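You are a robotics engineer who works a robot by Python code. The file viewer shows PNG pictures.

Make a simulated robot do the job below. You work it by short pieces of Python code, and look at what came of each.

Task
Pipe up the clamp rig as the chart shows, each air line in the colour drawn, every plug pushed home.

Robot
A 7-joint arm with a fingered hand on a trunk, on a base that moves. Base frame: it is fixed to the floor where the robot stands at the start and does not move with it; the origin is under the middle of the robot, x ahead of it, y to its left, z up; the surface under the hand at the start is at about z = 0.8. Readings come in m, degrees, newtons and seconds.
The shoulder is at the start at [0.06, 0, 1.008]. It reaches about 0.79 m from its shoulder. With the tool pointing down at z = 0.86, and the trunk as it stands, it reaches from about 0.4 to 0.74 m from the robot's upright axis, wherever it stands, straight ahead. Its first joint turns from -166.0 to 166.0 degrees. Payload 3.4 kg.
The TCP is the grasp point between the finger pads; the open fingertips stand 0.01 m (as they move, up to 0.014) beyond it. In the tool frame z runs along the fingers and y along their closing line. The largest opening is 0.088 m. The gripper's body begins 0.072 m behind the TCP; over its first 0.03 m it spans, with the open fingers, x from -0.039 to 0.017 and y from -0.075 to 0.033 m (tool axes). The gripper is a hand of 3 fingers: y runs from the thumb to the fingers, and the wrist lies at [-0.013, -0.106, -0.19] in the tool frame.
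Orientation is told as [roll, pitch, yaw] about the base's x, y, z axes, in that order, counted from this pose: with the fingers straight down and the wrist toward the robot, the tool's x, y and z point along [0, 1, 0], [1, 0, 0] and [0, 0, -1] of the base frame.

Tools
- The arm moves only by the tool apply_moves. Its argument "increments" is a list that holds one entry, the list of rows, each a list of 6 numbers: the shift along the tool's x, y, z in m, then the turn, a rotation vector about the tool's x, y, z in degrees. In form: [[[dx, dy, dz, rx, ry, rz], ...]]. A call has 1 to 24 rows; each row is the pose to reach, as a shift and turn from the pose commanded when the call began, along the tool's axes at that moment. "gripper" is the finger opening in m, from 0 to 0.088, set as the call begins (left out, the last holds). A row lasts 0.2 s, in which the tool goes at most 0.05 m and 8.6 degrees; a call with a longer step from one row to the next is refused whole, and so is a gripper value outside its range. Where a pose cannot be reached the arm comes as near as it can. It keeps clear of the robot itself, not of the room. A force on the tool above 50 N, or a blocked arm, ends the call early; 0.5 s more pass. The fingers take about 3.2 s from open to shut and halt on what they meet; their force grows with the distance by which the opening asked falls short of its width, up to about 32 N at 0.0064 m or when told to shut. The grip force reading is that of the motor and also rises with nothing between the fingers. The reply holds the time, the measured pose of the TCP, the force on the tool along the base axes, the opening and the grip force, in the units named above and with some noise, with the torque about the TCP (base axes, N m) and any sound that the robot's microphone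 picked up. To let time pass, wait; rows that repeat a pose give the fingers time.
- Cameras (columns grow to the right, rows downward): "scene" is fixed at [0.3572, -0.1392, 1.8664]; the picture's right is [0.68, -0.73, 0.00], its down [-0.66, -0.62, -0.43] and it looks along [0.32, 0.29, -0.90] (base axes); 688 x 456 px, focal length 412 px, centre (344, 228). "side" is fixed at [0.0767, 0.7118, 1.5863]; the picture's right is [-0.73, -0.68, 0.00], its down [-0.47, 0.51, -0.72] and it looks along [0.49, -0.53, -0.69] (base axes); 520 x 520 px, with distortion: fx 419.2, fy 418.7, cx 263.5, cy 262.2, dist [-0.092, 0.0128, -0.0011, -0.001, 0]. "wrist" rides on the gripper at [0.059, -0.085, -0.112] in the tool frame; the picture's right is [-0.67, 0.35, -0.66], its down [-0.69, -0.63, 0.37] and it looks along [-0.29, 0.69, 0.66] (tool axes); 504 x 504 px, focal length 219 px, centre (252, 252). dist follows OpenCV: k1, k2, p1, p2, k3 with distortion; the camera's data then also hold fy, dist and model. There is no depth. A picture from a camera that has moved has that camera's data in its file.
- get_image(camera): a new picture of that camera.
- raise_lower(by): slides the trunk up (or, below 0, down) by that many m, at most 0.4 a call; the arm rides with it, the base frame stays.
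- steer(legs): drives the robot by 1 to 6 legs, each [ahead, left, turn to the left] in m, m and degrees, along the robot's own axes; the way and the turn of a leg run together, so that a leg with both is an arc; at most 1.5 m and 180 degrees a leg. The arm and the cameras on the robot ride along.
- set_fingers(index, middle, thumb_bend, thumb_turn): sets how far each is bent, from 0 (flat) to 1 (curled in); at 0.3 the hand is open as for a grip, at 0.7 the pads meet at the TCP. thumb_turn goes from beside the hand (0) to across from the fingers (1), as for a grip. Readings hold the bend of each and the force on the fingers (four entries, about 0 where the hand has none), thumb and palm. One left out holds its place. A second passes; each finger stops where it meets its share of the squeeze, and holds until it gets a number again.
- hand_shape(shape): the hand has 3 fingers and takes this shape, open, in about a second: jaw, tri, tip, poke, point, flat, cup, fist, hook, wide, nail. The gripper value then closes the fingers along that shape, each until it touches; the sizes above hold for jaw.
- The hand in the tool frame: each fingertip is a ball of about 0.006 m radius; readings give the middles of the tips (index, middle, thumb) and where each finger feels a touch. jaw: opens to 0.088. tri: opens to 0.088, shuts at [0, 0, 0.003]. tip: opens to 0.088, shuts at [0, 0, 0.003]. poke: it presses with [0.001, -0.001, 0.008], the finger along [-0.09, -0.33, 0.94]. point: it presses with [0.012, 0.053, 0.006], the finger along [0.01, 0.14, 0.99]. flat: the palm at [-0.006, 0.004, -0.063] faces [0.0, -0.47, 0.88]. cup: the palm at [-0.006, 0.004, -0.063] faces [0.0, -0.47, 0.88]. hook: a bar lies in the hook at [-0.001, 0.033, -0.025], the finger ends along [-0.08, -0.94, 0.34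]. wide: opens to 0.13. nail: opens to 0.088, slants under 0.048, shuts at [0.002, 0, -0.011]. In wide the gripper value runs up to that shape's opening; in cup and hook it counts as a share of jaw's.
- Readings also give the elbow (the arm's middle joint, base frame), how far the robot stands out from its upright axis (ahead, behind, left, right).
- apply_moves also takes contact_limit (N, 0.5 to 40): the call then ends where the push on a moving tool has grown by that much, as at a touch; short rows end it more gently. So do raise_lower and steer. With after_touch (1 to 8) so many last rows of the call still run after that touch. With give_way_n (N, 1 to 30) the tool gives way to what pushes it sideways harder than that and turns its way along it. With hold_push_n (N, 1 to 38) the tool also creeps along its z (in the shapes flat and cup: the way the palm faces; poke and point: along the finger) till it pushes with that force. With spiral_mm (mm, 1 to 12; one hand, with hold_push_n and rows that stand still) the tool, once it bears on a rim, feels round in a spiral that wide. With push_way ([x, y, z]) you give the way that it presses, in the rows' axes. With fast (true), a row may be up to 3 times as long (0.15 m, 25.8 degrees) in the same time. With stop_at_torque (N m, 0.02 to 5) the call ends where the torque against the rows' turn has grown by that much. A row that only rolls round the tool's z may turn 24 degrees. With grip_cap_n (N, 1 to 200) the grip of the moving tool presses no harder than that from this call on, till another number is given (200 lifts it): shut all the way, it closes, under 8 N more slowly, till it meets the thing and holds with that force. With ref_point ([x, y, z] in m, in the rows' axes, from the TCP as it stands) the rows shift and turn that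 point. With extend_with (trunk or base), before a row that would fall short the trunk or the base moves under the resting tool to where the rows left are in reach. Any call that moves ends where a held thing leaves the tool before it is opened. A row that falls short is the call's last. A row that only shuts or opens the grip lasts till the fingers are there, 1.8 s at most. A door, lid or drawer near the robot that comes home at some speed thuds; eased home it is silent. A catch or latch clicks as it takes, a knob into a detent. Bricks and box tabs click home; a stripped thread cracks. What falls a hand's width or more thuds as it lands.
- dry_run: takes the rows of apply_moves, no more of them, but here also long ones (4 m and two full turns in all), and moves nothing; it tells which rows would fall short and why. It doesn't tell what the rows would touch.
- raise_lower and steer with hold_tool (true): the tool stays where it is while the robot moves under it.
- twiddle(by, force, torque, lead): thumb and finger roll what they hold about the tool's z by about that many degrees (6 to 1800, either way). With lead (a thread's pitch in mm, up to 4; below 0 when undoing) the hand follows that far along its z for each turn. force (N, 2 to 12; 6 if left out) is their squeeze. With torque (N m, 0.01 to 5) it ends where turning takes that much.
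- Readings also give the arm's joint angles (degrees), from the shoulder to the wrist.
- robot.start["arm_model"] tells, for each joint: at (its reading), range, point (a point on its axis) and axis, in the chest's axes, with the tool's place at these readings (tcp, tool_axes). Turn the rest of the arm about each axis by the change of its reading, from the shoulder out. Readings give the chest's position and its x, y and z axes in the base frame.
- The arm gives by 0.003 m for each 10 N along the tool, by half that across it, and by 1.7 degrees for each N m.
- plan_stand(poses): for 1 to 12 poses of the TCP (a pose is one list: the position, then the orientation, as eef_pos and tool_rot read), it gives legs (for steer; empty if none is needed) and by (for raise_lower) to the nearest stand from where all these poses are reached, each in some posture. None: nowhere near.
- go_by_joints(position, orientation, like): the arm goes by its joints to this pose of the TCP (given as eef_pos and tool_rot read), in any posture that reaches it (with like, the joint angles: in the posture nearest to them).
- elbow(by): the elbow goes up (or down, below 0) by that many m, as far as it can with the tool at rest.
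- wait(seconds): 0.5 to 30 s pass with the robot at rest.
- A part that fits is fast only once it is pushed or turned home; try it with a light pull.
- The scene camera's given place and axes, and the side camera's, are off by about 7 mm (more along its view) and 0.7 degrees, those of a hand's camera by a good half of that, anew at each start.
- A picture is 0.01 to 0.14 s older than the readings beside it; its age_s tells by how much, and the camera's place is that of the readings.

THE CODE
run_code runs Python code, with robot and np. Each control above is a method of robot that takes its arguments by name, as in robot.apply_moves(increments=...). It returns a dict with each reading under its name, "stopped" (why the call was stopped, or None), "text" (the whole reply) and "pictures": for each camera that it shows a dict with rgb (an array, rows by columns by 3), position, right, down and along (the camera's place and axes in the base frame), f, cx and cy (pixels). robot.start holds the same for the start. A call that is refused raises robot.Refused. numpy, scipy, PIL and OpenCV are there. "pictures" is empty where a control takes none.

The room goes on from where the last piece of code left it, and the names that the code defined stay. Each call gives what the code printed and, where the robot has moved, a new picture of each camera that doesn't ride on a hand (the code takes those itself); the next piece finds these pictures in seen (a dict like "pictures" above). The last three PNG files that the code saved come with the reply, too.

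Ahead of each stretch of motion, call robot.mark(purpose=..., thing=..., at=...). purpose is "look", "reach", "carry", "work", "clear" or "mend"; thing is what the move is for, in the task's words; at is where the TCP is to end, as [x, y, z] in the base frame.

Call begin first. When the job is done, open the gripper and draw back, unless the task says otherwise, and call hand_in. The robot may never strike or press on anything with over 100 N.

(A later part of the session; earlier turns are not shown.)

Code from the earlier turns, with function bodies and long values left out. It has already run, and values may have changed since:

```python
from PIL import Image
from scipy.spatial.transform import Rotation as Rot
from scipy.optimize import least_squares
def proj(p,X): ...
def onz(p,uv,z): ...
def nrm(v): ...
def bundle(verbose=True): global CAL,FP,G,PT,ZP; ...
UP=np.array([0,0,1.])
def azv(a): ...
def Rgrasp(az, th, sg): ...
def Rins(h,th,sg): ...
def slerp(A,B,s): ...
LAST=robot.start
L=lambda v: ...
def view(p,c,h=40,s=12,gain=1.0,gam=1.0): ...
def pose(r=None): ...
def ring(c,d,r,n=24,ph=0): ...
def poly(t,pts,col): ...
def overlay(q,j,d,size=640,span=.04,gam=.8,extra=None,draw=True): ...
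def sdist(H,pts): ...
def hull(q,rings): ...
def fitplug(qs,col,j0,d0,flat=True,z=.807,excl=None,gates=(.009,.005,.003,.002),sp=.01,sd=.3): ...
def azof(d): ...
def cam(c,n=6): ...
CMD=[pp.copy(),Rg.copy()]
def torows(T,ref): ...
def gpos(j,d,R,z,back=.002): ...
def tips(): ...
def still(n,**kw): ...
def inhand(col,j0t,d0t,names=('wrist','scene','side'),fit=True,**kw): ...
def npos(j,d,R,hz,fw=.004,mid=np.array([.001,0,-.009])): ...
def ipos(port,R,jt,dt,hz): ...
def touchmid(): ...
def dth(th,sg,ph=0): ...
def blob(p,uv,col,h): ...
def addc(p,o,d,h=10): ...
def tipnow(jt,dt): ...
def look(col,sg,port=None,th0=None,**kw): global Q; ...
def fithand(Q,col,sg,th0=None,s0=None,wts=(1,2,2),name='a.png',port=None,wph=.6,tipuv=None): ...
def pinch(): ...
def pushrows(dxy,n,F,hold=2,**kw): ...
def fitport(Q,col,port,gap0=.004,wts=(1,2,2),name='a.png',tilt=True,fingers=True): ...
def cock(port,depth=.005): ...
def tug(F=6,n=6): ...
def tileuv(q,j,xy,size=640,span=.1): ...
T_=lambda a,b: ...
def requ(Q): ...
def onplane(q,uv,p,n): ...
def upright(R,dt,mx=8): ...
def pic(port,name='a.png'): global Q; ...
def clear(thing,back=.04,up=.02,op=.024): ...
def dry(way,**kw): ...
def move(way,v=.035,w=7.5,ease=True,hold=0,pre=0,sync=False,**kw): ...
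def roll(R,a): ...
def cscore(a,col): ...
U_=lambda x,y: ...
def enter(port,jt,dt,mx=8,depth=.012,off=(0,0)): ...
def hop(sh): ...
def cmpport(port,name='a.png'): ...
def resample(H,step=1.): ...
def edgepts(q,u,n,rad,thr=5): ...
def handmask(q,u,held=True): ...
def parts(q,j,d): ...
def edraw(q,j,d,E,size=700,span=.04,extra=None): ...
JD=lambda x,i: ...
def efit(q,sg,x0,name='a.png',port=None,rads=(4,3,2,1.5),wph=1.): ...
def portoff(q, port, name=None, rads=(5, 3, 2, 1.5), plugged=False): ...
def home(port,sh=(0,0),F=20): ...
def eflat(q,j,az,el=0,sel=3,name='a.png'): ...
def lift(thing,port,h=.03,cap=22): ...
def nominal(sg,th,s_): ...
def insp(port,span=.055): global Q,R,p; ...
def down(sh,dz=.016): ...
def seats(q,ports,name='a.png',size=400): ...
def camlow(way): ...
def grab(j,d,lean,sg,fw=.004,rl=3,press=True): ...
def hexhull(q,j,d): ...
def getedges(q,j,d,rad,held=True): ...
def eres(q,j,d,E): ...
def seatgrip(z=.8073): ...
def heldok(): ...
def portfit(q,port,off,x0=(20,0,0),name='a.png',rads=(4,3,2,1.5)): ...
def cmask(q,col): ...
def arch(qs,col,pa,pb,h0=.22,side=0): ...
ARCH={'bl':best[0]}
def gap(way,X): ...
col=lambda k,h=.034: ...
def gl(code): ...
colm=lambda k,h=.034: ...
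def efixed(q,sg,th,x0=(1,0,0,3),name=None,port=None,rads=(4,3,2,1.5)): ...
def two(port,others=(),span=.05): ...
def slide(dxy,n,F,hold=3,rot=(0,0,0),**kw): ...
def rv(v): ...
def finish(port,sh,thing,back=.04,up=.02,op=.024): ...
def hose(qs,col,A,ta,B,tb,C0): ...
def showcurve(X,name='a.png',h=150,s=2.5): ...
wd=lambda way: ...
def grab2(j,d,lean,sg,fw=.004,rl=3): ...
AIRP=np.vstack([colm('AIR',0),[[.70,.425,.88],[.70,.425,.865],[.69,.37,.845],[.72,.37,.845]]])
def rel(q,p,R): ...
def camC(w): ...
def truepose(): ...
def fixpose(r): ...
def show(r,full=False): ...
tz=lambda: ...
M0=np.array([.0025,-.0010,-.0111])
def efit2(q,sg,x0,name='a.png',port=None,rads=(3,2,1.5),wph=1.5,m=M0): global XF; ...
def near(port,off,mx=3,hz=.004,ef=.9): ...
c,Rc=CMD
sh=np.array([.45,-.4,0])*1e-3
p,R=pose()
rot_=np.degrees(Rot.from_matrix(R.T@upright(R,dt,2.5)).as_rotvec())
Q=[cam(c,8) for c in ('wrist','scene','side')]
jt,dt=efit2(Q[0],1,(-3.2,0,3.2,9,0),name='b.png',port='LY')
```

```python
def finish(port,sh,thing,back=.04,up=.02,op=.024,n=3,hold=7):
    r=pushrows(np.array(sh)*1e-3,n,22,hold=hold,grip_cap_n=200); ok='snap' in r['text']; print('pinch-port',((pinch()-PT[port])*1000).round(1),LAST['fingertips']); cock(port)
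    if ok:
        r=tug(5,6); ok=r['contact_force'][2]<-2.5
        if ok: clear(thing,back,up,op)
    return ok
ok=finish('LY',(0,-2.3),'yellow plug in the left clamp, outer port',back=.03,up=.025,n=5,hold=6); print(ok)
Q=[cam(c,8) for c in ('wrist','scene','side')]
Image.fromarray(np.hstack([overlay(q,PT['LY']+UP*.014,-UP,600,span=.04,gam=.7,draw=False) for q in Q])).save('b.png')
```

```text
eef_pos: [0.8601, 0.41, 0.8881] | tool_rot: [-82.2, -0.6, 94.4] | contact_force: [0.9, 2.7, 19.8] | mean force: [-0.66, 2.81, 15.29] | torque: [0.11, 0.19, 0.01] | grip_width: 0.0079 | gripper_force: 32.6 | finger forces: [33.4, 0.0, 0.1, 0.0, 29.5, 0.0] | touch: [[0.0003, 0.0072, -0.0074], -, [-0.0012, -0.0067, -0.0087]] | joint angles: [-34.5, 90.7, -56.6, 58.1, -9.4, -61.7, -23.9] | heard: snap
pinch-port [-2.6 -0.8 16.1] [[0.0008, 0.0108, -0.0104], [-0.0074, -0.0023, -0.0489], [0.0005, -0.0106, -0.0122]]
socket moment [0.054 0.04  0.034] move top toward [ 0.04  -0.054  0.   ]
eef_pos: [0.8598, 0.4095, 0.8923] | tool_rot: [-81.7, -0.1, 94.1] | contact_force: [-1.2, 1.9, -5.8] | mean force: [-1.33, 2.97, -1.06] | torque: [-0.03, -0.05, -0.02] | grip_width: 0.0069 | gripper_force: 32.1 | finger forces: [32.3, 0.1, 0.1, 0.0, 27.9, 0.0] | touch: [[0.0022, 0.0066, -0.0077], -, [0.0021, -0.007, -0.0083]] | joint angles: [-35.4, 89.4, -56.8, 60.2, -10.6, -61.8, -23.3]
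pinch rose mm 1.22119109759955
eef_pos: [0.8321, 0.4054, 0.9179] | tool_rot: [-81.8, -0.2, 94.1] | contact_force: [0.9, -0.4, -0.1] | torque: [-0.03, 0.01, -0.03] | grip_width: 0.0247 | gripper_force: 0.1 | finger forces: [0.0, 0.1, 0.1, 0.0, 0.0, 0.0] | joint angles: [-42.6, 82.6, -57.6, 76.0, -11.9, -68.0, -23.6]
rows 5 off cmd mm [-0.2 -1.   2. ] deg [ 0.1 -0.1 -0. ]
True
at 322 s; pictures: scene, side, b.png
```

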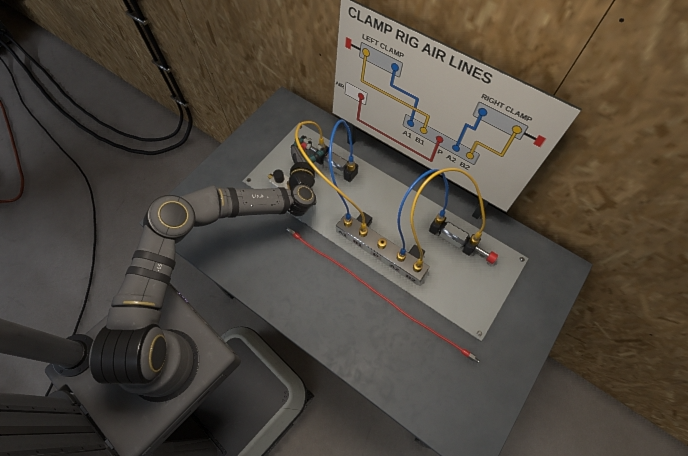

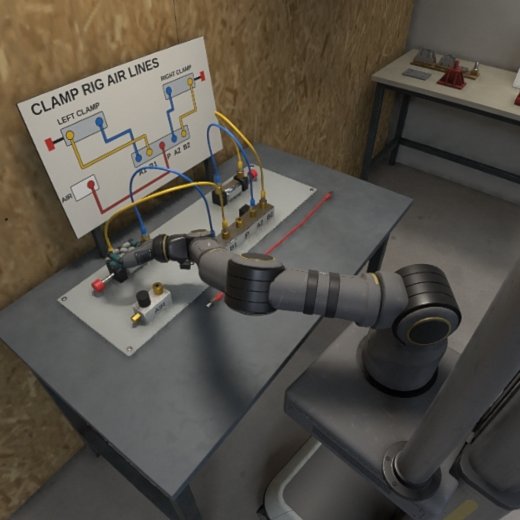

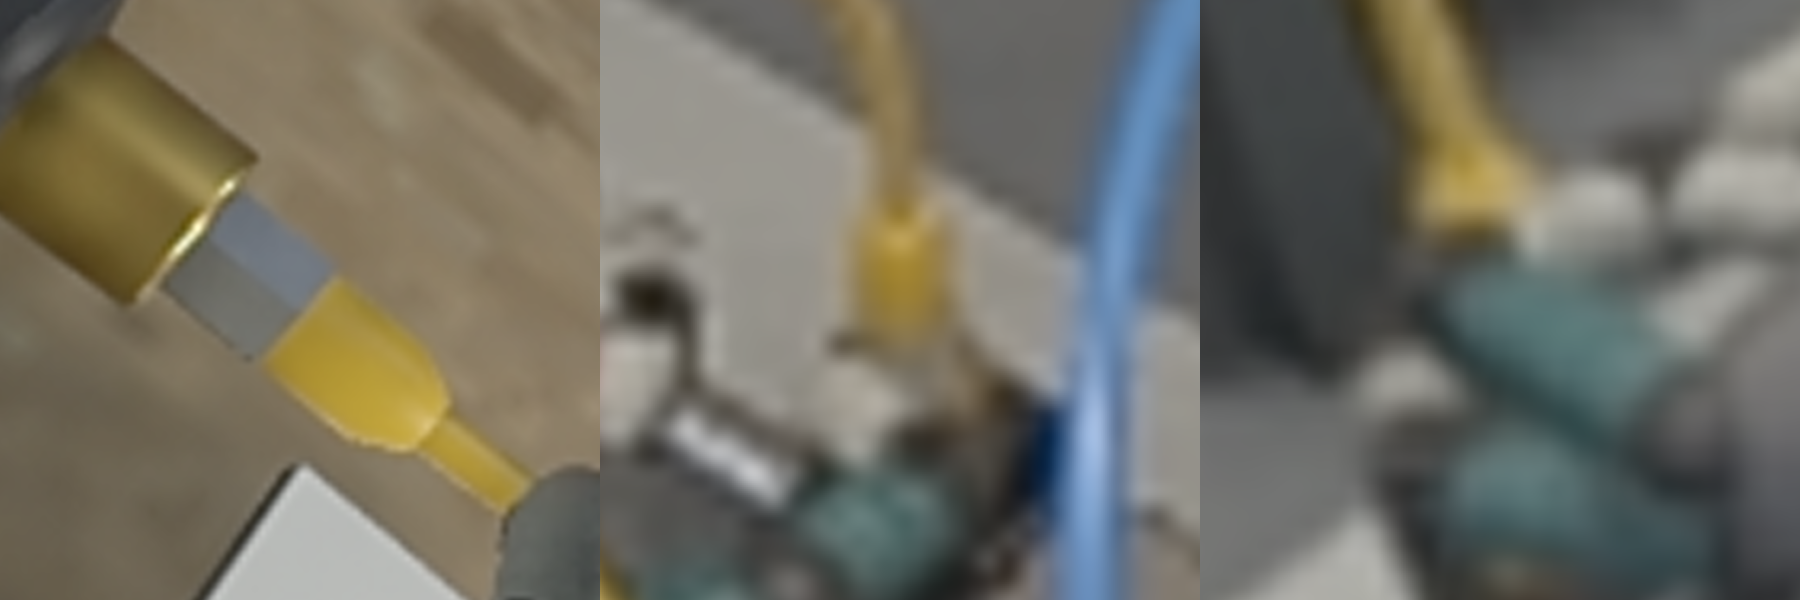

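```python
seats(Q[0],['LY','LB'],name='c.png')
best=min((arch(Q[1:],'Y','B1','LY',h,s) for h in (.14,.18,.22) for s in (.04,.08,.12)),key=lambda a:a[1]); ARCH['yl']=best[0]; print(best[1]); print(best[0][::6]); showcurve(best[0],h=100,s=3.5)
jL,dL=fitplug(Q[1:],'R',np.array([.612,.2915,.8075]),azv(95),z=.8075)
jR,dR=fitplug(Q[1:],'R',onz(Q[1],(472,357),.8075),azv(-80),z=.8075)
Image.fromarray(np.hstack([overlay(q,j,d,400,span=.05) for j,d in ((jL,dL),(jR,dR)) for q in Q[1:]])).save('b.png')
```

```text
87.98974269980299
[[0.7333 0.1415 0.9026]
 [0.7296 0.1469 0.9427]
 [0.7198 0.1617 0.9944]
 [0.7057 0.1837 1.0408]
 [0.6913 0.2119 1.0725]
 [0.6841 0.2472 1.0909]
 [0.691  0.29   1.0978]
 [0.7121 0.3344 1.0934]
 [0.7437 0.3715 1.0767]
 [0.7808 0.395  1.0481]
 [0.8155 0.407  1.0128]
 [0.8391 0.4114 0.9765]
 [0.8498 0.4116 0.9425]
 [0.8524 0.4106 0.9116]]
fit [0.6164 0.2912 0.8075] az 90.8 el 0.0 n [34, 30] rms 0.29
fit [ 0.6778 -0.256   0.8075] az -82.7 el 0.0 n [40, 26] rms 0.21
at 322 s; pictures: c.png, a.png, b.png
```

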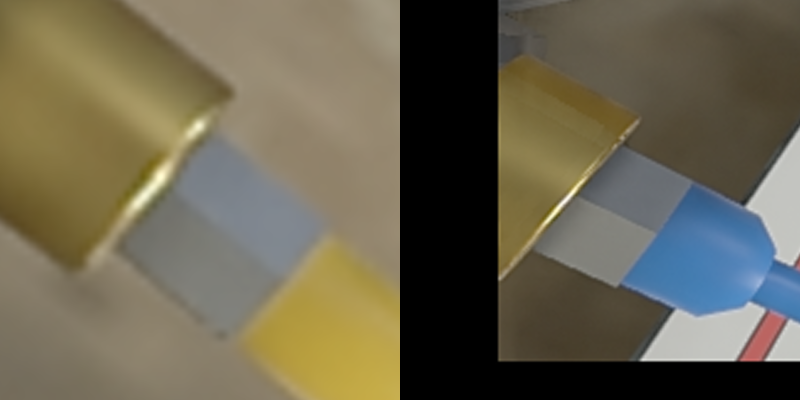

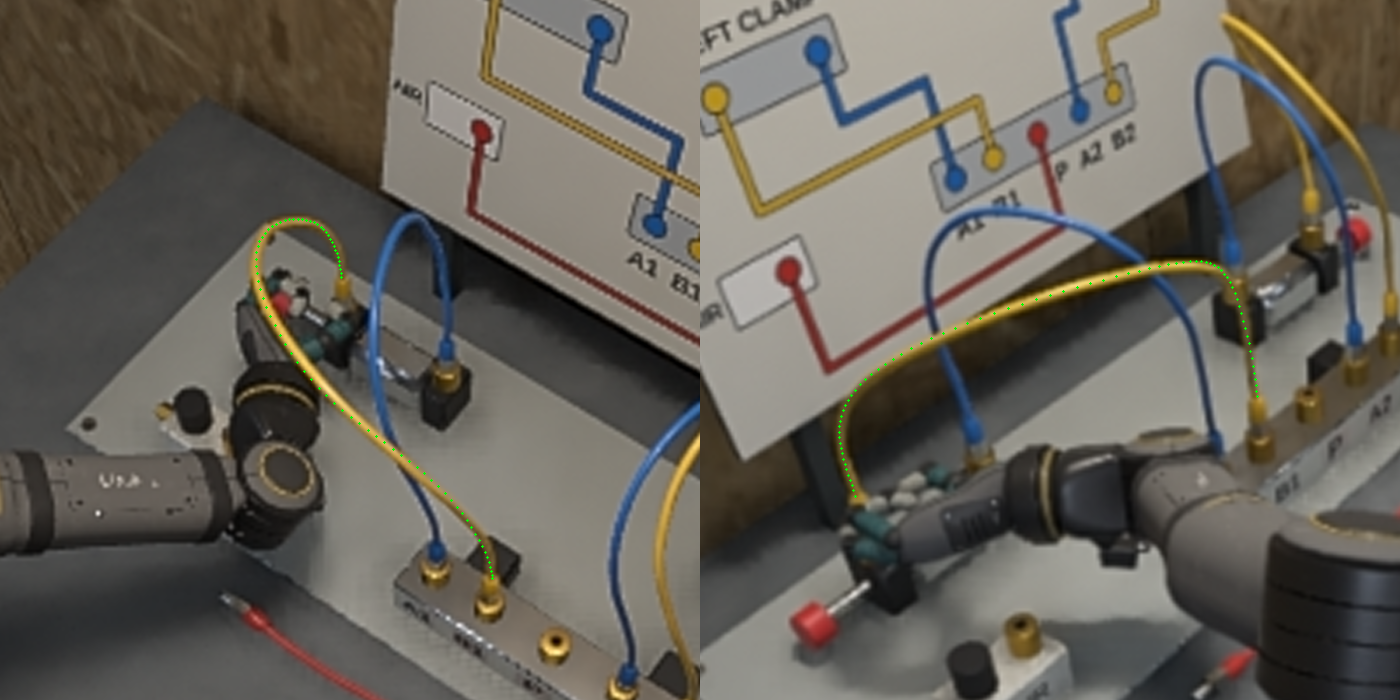

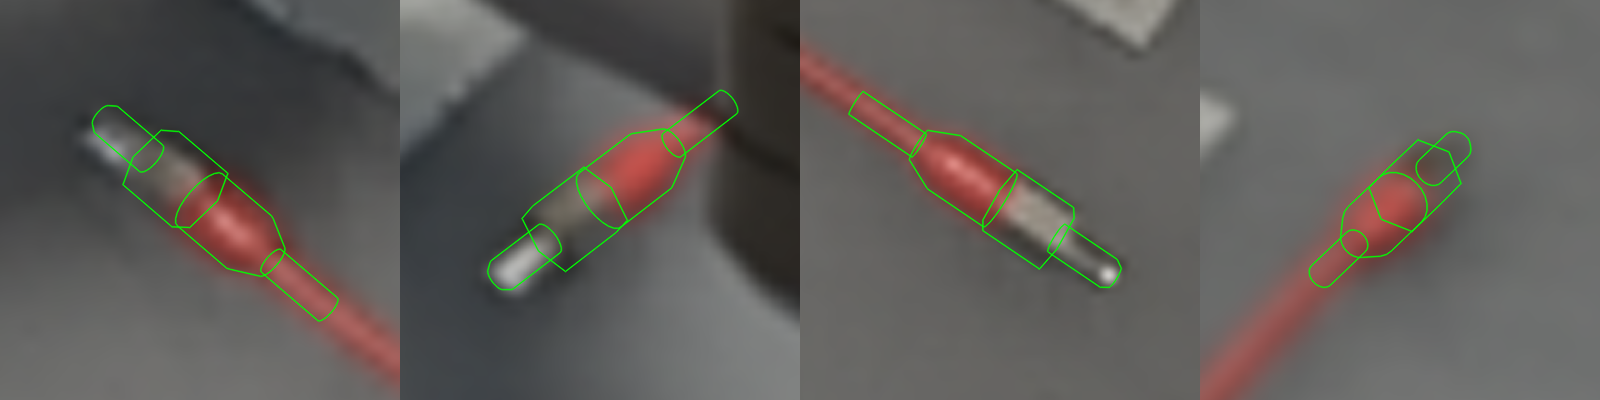

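```python
jL=np.array([.616,.2915,.8075]); dL=azv(94); Ra=CMD[1].copy()
Rg=roll(Rgrasp(azof(dL),7,1),3); ph=npos(jL,dL,Rg,.020,fw=-.0025,mid=M0)
way=[(np.array([.72,.39,.935]),slerp(Ra,Rg,.08)),(np.array([.64,.345,.905]),slerp(Ra,Rg,.5)),(ph+[.002,.008,.025],slerp(Ra,Rg,.93)),(ph,Rg)]
G_=[gap(way,X) for X in (ARCH['bl'],ARCH['yl'],AIRP,colm('A1'))]; print(G_,camlow(way),wd(way))
if min(g.min() for g in G_)>20:
    robot.mark(purpose='reach',thing='plug of the red air line',at=L(npos(jL,dL,Rg,.008,fw=-.0025,mid=M0)))
    move(way,sync=False,gripper=.021); print(tips(),LAST['elbow'])
    Q=[cam(c,8) for c in ('wrist','scene','side')]
    j1,d1=eflat(Q[0],jL,azof(dL))
    Image.fromarray(np.hstack([overlay(q,j1,d1,500,span=.05) for q in Q[1:]])).save('b.png')
```

```text
[array([ 64.,  79., 105., 133., 150., 156., 158., 161., 164., 166., 166., 161., 153., 145., 137., 129., 122., 114., 108., 106.]), array([ 30.,  52.,  84., 110., 131., 140., 144., 145., 146., 145., 145., 144., 145., 144., 143., 142., 143., 146., 149., 146.]), array([44., 44., 45., 49., 57., 61., 65., 69., 73., 77., 79., 79., 79., 79., 75., 73., 72., 75., 79., 82.]), array([ 91., 104., 122., 147., 167., 169., 171., 172., 173., 173., 170., 166., 161., 157., 150., 140., 127., 115., 107., 104.])] 0.8789453386960661 [0.48, 0.46, 0.42, 0.39, 0.35, 0.33, 0.32, 0.31, 0.3, 0.3, 0.3, 0.29, 0.3, 0.3, 0.3, 0.31, 0.32, 0.33, 0.33, 0.34]
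eef_pos: [0.6166, 0.2879, 0.8085] | tool_rot: [7.4, -2.9, 4.3] | contact_force: [-0.1, 0.3, -0.4] | torque: [0.02, -0.02, 0.0] | grip_width: 0.0207 | gripper_force: 0.1 | finger forces: [0.0, 0.1, 0.1, 0.0, 0.0, 0.1] | joint angles: [-28.9, 41.8, -27.2, 122.1, -37.9, -28.4, 53.5]
rows 20 off cmd mm [-0.6 -0.4  0.5] deg [0.4 0.3 0.4]
[[0.6338 0.2899 0.8199]
 [0.6131 0.274  0.8476]
 [0.5995 0.2869 0.8203]] [0.357, 0.3079, 1.2565]
eflat [616.7 291.7  91.1   0. ] [27, 7, 42, 22] med 0.33
at 326 s; pictures: scene, side, a.png, b.png
```

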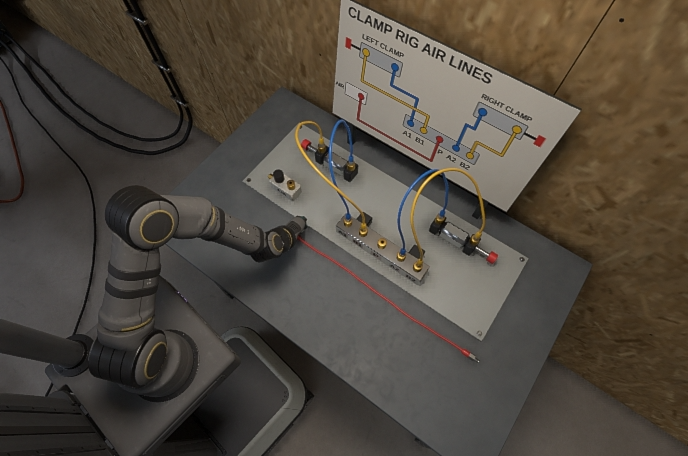

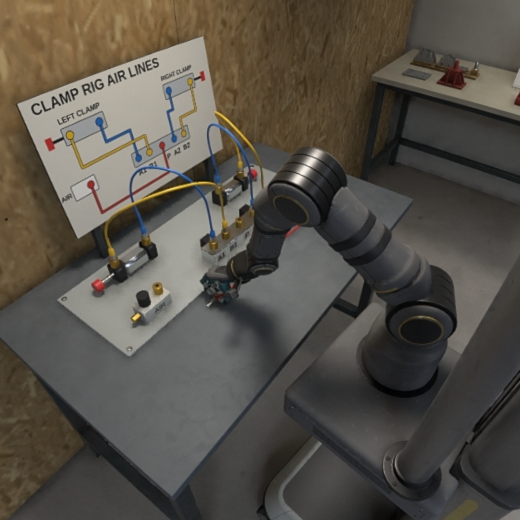

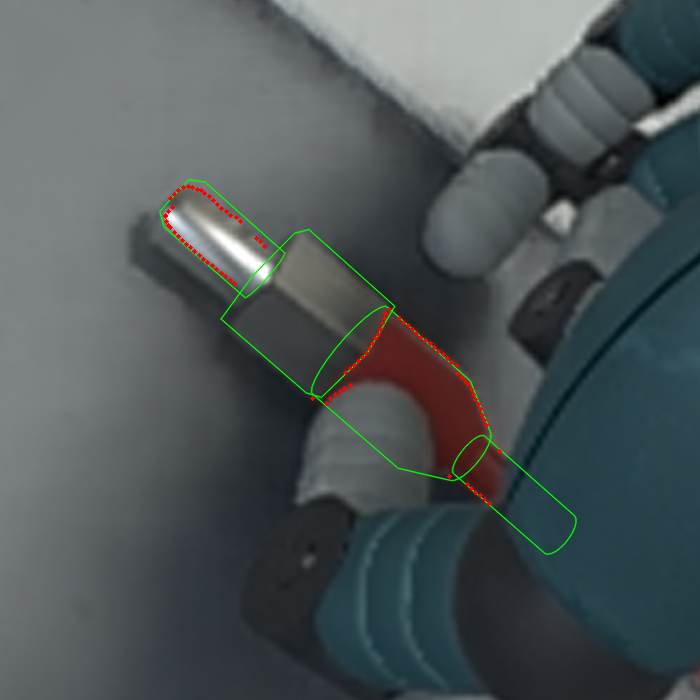

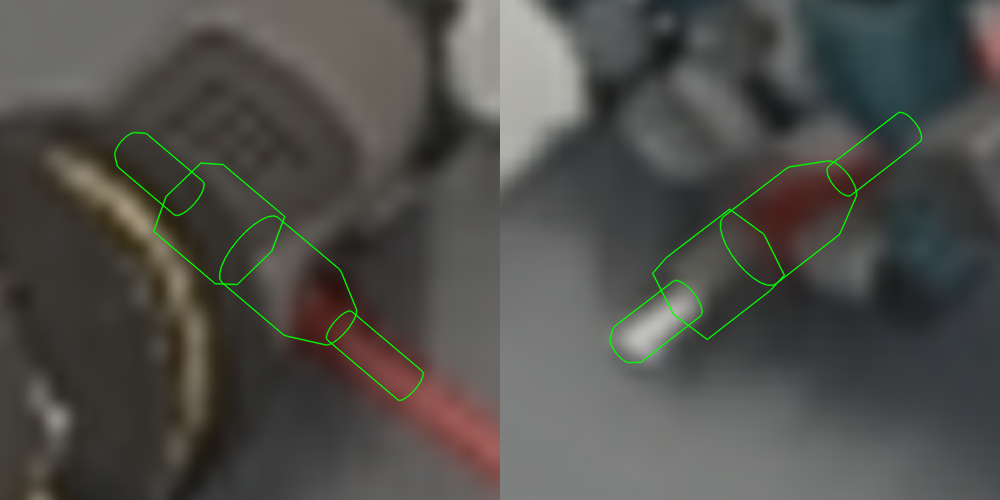

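```python
def grab3(j,az,lean,sg,fw=-.0025,hz=.0080,rl=3):
    e=pose()[0]-CMD[0]; Rg=roll(Rgrasp(az,lean,sg),rl); pe=npos(np.r_[j[:2],.8075],azv(az),Rg,hz,fw=fw,mid=M0)-e*.7
    move([(pe,Rg)],v=.003,w=3,contact_limit=3); print(pose()[0]+pose()[1]@M0)
    r=still(1,gripper=0.0,grip_cap_n=7); print(LAST['fingertips'],'touch',tz())
grab3(j1,92.5,7,1)
q=cam('wrist',8); jt,dt=efit2(q,1,(-2.5,0,1,7,0))
```

```text
eef_pos: [0.6187, 0.2887, 0.7964] | tool_rot: [7.3, -2.9, 2.8] | contact_force: [0.4, -0.1, -0.5] | torque: [0.0, 0.03, 0.0] | grip_width: 0.0207 | gripper_force: 0.0 | finger forces: [0.1, 0.0, 0.0, 0.1, 0.0, 0.1] | joint angles: [-29.9, 44.5, -27.3, 121.1, -33.9, -28.9, 52.6]
rows 7 off cmd mm [-0.6  1.  -0.3] deg [0.4 0.2 0.3]
[0.6166 0.2904 0.8074]
eef_pos: [0.6198, 0.2885, 0.7973] | tool_rot: [7.3, -2.9, 2.8] | contact_force: [-0.7, 0.0, -0.3] | mean force: [0.19, -0.2, 0.31] | torque: [-0.02, 0.03, -0.02] | grip_width: 0.0118 | gripper_force: 6.4 | finger forces: [5.1, 0.0, 0.1, 0.0, 5.2, 0.0] | touch: [[0.0044, 0.0072, -0.0104], -, [0.0014, -0.0093, -0.0121]] | joint angles: [-29.8, 44.6, -27.3, 121.1, -33.9, -29.0, 52.6]
[[0.0025, 0.0116, -0.0112], [-0.0085, -0.0031, -0.044], [0.0022, -0.0125, -0.012]] touch -11.25
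efit2 [-2.2  0.8  1.5 16.8  1.2] [27, 0, 47, 14] med 0.39 d [-0.0203  0.9862 -0.1644]
at 329 s; pictures: scene, side, a.png
```

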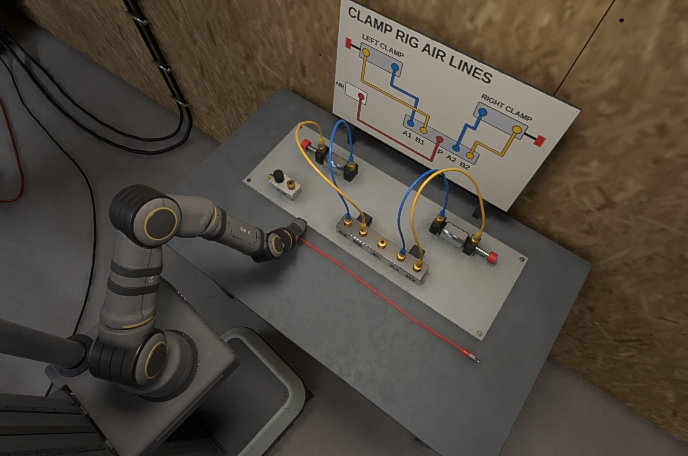

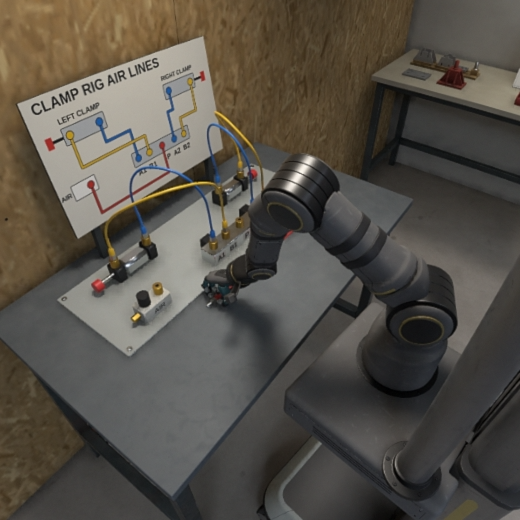

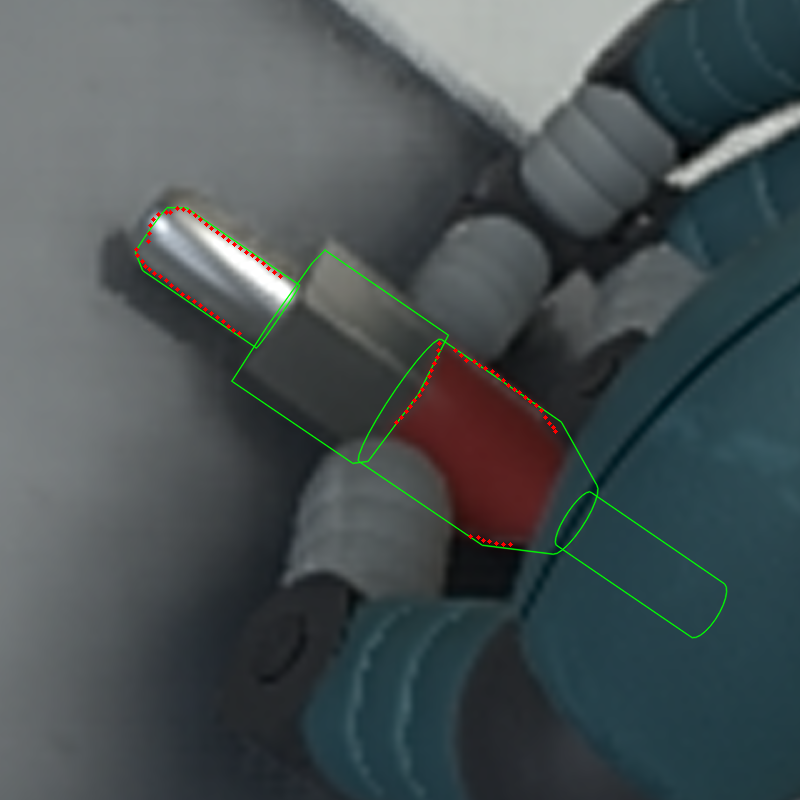

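```python
robot.mark(purpose='carry',thing='red plug to the AIR port',at=L(PT['AIR']+[.008,0,.045]))
move([(CMD[0]+[-.002,.006,.03],CMD[1])],v=.009,grip_cap_n=26,gripper=0.0,pre=1); print(LAST['fingertips'],tz())
q=cam('wrist',8); jt,dt=efit2(q,1,(-2.5,0,2,9,0))
Ra=CMD[1].copy(); Ri=Rins(-5,9,1); pi_=ipos('AIR',Ri,jt,dt,.014)
way=[(np.array([.625,.34,.915]),slerp(Ra,Ri,.45)),(pi_+[-.022,-.008,.018],slerp(Ra,Ri,.95)),(pi_,Ri)]
KN=np.array([[.70,.425,.88],[.70,.425,.865]])
print(dry(way,v=.025,w=6),[gap(way,X) for X in (ARCH['yl'],KN)],camlow(way),wd(way))
```

```text
eef_pos: [0.6162, 0.2946, 0.8266] | tool_rot: [7.3, -2.9, 2.8] | contact_force: [0.3, -0.7, 1.0] | torque: [-0.02, 0.03, -0.02] | grip_width: 0.0089 | gripper_force: 25.9 | finger forces: [22.1, 0.0, 0.1, 0.0, 22.0, 0.0] | touch: [[0.0017, 0.0068, -0.0106], -, [0.0017, -0.0067, -0.013]] | joint angles: [-29.9, 37.3, -26.7, 123.6, -37.3, -24.4, 53.7]
rows 7 off cmd mm [ 0.1 -0.2  1.1] deg [0.4 0.1 0.4]
[[0.0029, 0.0099, -0.0107], [-0.0082, -0.0023, -0.0493], [0.0017, -0.0106, -0.0133]] -11.799999999999999
efit2 [-2.   0.2  0.5 16.4  2.7] [20, 0, 48, 13] med 0.42 d [ 0.0068  0.9882 -0.1533] 
True [array([144., 142., 139., 137., 137., 136., 135., 138., 142., 146., 149., 151., 153., 153., 150., 143., 141., 140.]), array([128., 122., 114., 109., 106., 105., 104., 103., 100.,  98.,  94.,  89.,  84.,  76.,  68.,  57.,  38.,  27.])] 0.8725806931769087 [0.33, 0.32, 0.31, 0.31, 0.3, 0.29, 0.29, 0.28, 0.28, 0.28, 0.29, 0.29, 0.3, 0.31, 0.32, 0.34, 0.36, 0.37]
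at 331 s; pictures: scene, side, a.png
```

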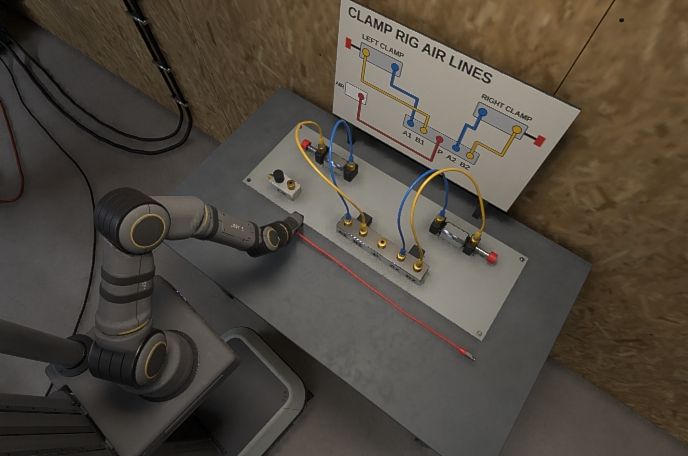

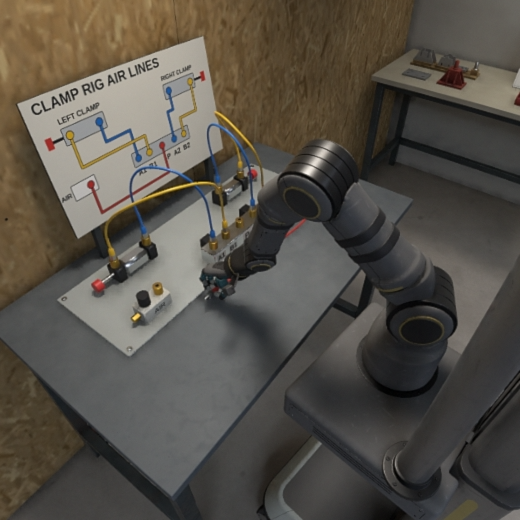

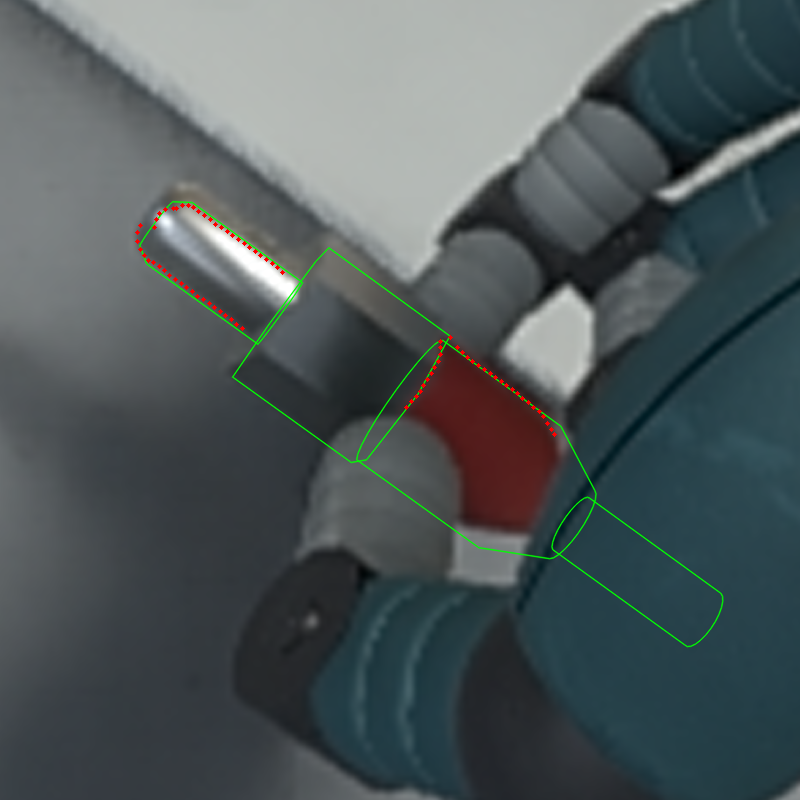

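```python
Q=[cam(c,16) for c in ('wrist','scene','side')]
def knobh(q,x): 
    c=np.r_[x[:3]]*1e-3; return hull(q,[ring(c,UP,x[3]*1e-3,48),ring(np.r_[c[:2],.8465],UP,x[3]*1e-3,48)])
x=np.array([700,426,878,14.])
for rad in (4,2.5,1.5):
    EK=[]
    for q_ in Q:
        u,n=resample(knobh(q_,x)); k=(u>6).all(1)&(u[:,0]<q_['rgb'].shape[1]-6)&(u[:,1]<q_['rgb'].shape[0]-6); EK.append(edgepts(q_,u[k],n[k],rad) if k.any() else np.zeros((0,2)))
    x=least_squares(lambda x:np.concatenate([sdist(knobh(q_,x),E) for q_,E in zip(Q,EK) if len(E)]),x,loss='soft_l1',f_scale=.3).x; print(x,[len(e) for e in EK])
ims=[]
for q_ in Q:
    t,f=view(q_,proj(q_,np.array([.702,.41,.865])),50 if q_ is Q[0] else 30,6 if q_ is Q[0] else 10,gam=.6); poly(t,f(knobh(q_,x)),(0,255,0)); poly(t,f(proj(q_,ring(PT['AIR'],UP,.0112))),(255,0,255)); ims.append(t)
Image.fromarray(np.hstack(ims)).save('a.png'); KNOB=x
p,R=pose(); Image.fromarray(np.hstack([overlay(q_,p+R@jt,R@dt,800,span=.06,gam=.6,draw=False) for q_ in (Q[0],Q[2])])).save('b.png')
```

```text
[701.0738 430.2877 875.4667  14.8555] [92, 42, 53]
[700.2517 431.842  875.5165  14.4996] [125, 42, 54]
[700.1373 432.0143 875.5164  14.4676] [181, 42, 53]
at 331 s; pictures: a.png, b.png
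```

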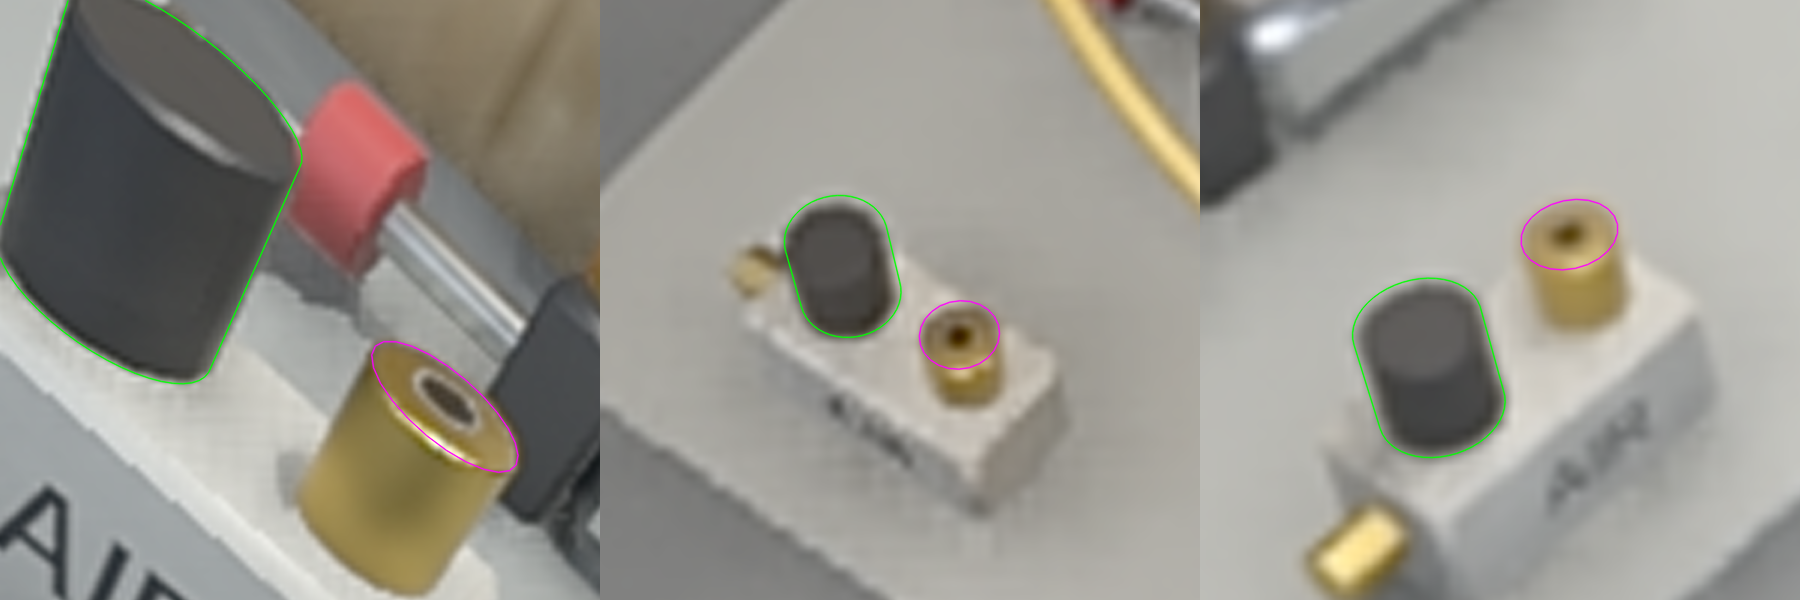

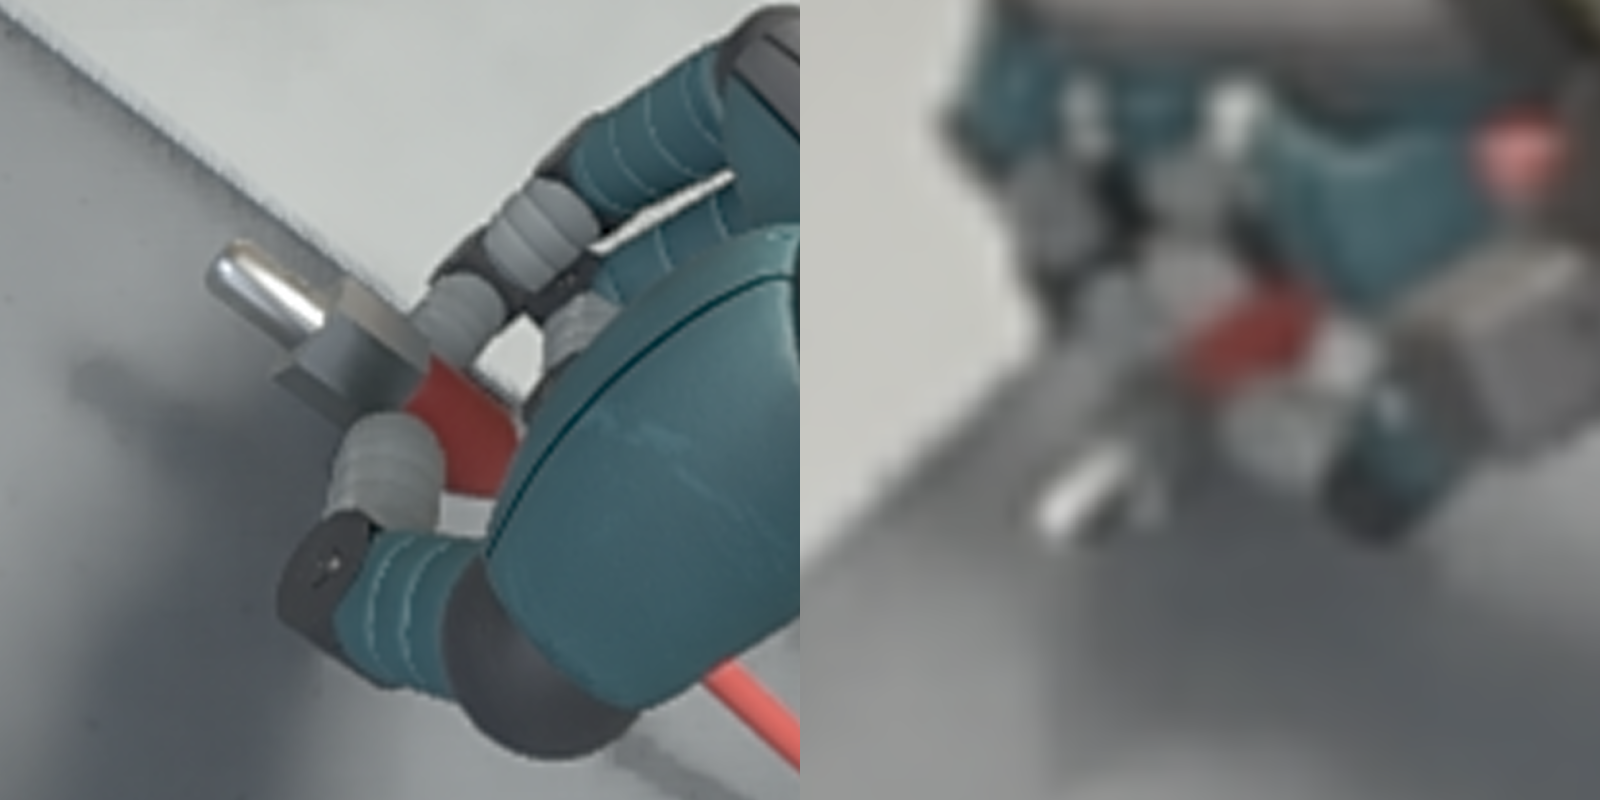

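```python
dt=dth(9,1,0); jt=M0+dt*.002+np.cross(dt,[0,1,0])*.0005
Ri=Rins(22,9,1); pi_=ipos('AIR',Ri,jt,dt,.013)
way=[(np.array([.632,.34,.912]),slerp(Ra,Ri,.45)),(pi_+[-.02,-.01,.018],slerp(Ra,Ri,.95)),(pi_,Ri)]
print(gap(way,colm('A1')).min(),gap(way,ARCH['yl']).min(),camlow(way),min(wd(way)))
move(way,v=.025,w=6.5); print(LAST['fingertips'],tz())
Q=[cam(c,10) for c in ('wrist','scene','side')]; jt,dt=efit2(Q[0],1,(-2,0,.5,9,0),name='b.png',port='AIR'); off=portoff(Q[0],'AIR'); two('AIR')
```

```text
98.0 106.0 0.8719151225556355 0.29
eef_pos: [0.7129, 0.3926, 0.9125] | tool_rot: [-81.1, -0.2, 111.9] | contact_force: [0.8, 0.4, 0.3] | torque: [0.01, 0.01, 0.0] | grip_width: 0.0092 | gripper_force: 25.9 | finger forces: [21.3, 0.0, 0.0, 0.0, 21.2, 0.0] | touch: [[0.0033, 0.0066, -0.0102], -, [0.0034, -0.0082, -0.0131]] | joint angles: [-43.3, 73.1, -53.0, 100.1, -29.0, -97.8, -34.6]
rows 23 off cmd mm [0.9 0.8 2. ] deg [ 0.1  0.1 -0.2]
[[0.003, 0.0097, -0.011], [-0.0082, -0.0023, -0.0493], [0.0039, -0.0111, -0.0118]] -11.65
efit2 [-3.5  0.6  1.1  6.5  2.7] [30, 0, 46, 12] med 0.28 d [-0.0598  0.0281 -0.9978] ('tip-port', array([-0.7,  2.5, 13.5]))
AIR seen shifted by mm [ 0.8 -0.5  0.6] lateral -0.9 along [-0.86  0.51  0.  ] up 0.6 147 med 0.20
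at 351 s; pictures: scene, side, b.png, a.png
```

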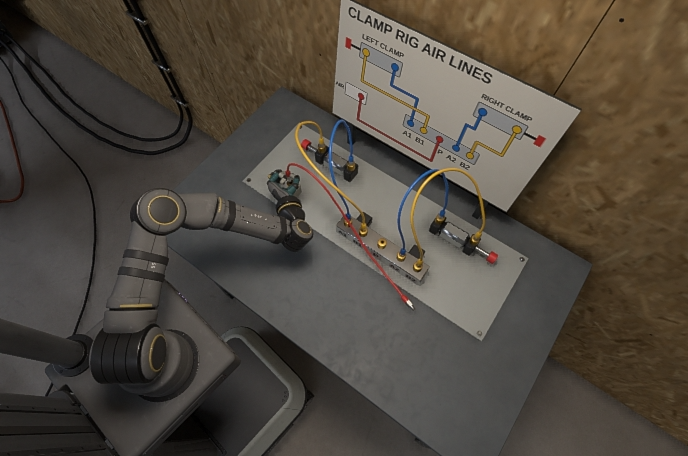

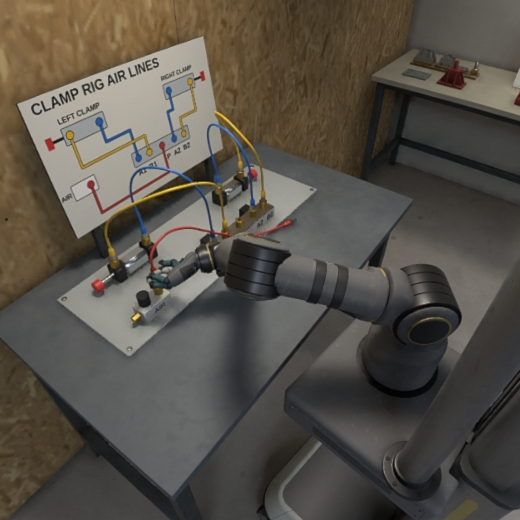

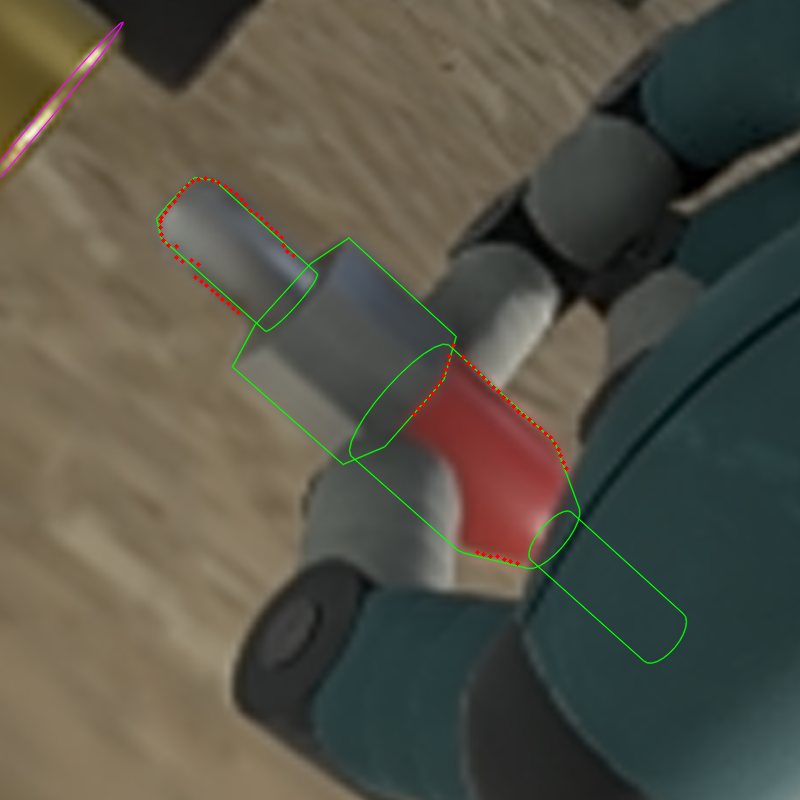

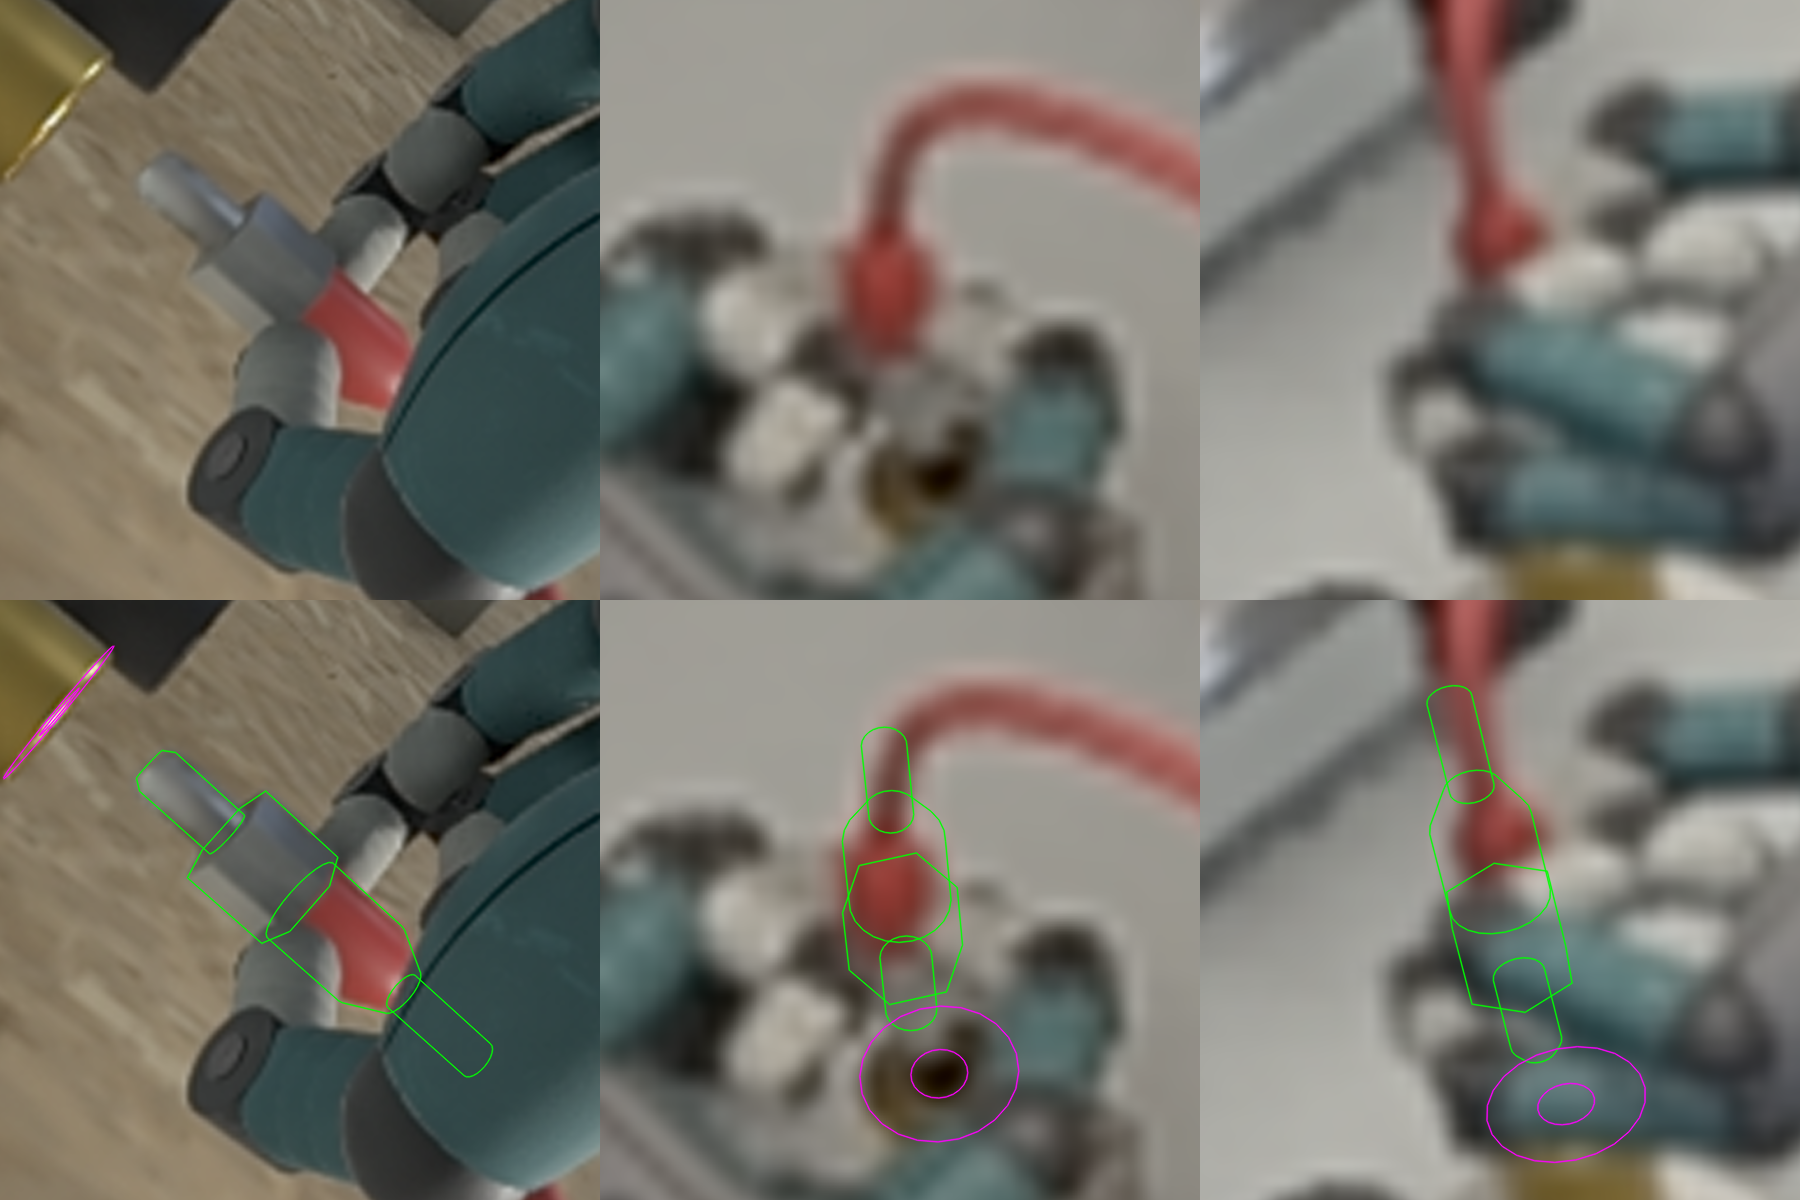

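```python
robot.mark(purpose='work',thing='red plug into the AIR port',at=L(ipos('AIR',pose()[1],jt,dt,-.014)))
near('AIR',(1.25,.2,.3),mx=3,ef=.7)
Q=[cam(c,n) for c,n in (('wrist',4),('scene',5),('side',5))]; jt,dt=efit2(Q[0],1,(-3.3,0,.8,7,2),name='b.png',port='AIR'); off=portoff(Q[0],'AIR'); two('AIR')
```

```text
eef_pos: [0.7138, 0.3906, 0.9036] | tool_rot: [-82.8, 2.0, 112.0] | contact_force: [0.4, 1.0, -0.4] | torque: [0.0, 0.04, 0.01] | grip_width: 0.0093 | gripper_force: 25.7 | finger forces: [21.9, 0.1, 0.0, 0.0, 21.6, 0.0] | touch: [[0.0024, 0.006, -0.0113], -, [0.0018, -0.0083, -0.013]] | joint angles: [-42.8, 74.8, -52.4, 99.2, -27.5, -98.1, -37.9]
rows 5 off cmd mm [-0.1  0.2 -0. ] deg [ 0.1  0.2 -0.1]
[[0.003, 0.0097, -0.011], [-0.0082, -0.0023, -0.0493], [0.0017, -0.0124, -0.0116]]
efit2 [-3.3  0.6  1.1  8.8  0.8] [31, 0, 47, 17] med 0.26 d [ 0.036  -0.0088 -0.9993] ('tip-port', array([ 2. , -0.6,  3.2]))
AIR seen shifted by mm [ 0.2 -0.  -1.3] lateral -0.1 along [-0.87  0.5   0.  ] up -1.3 144 med 0.25
at 353 s; pictures: scene, side, b.png, a.png
```

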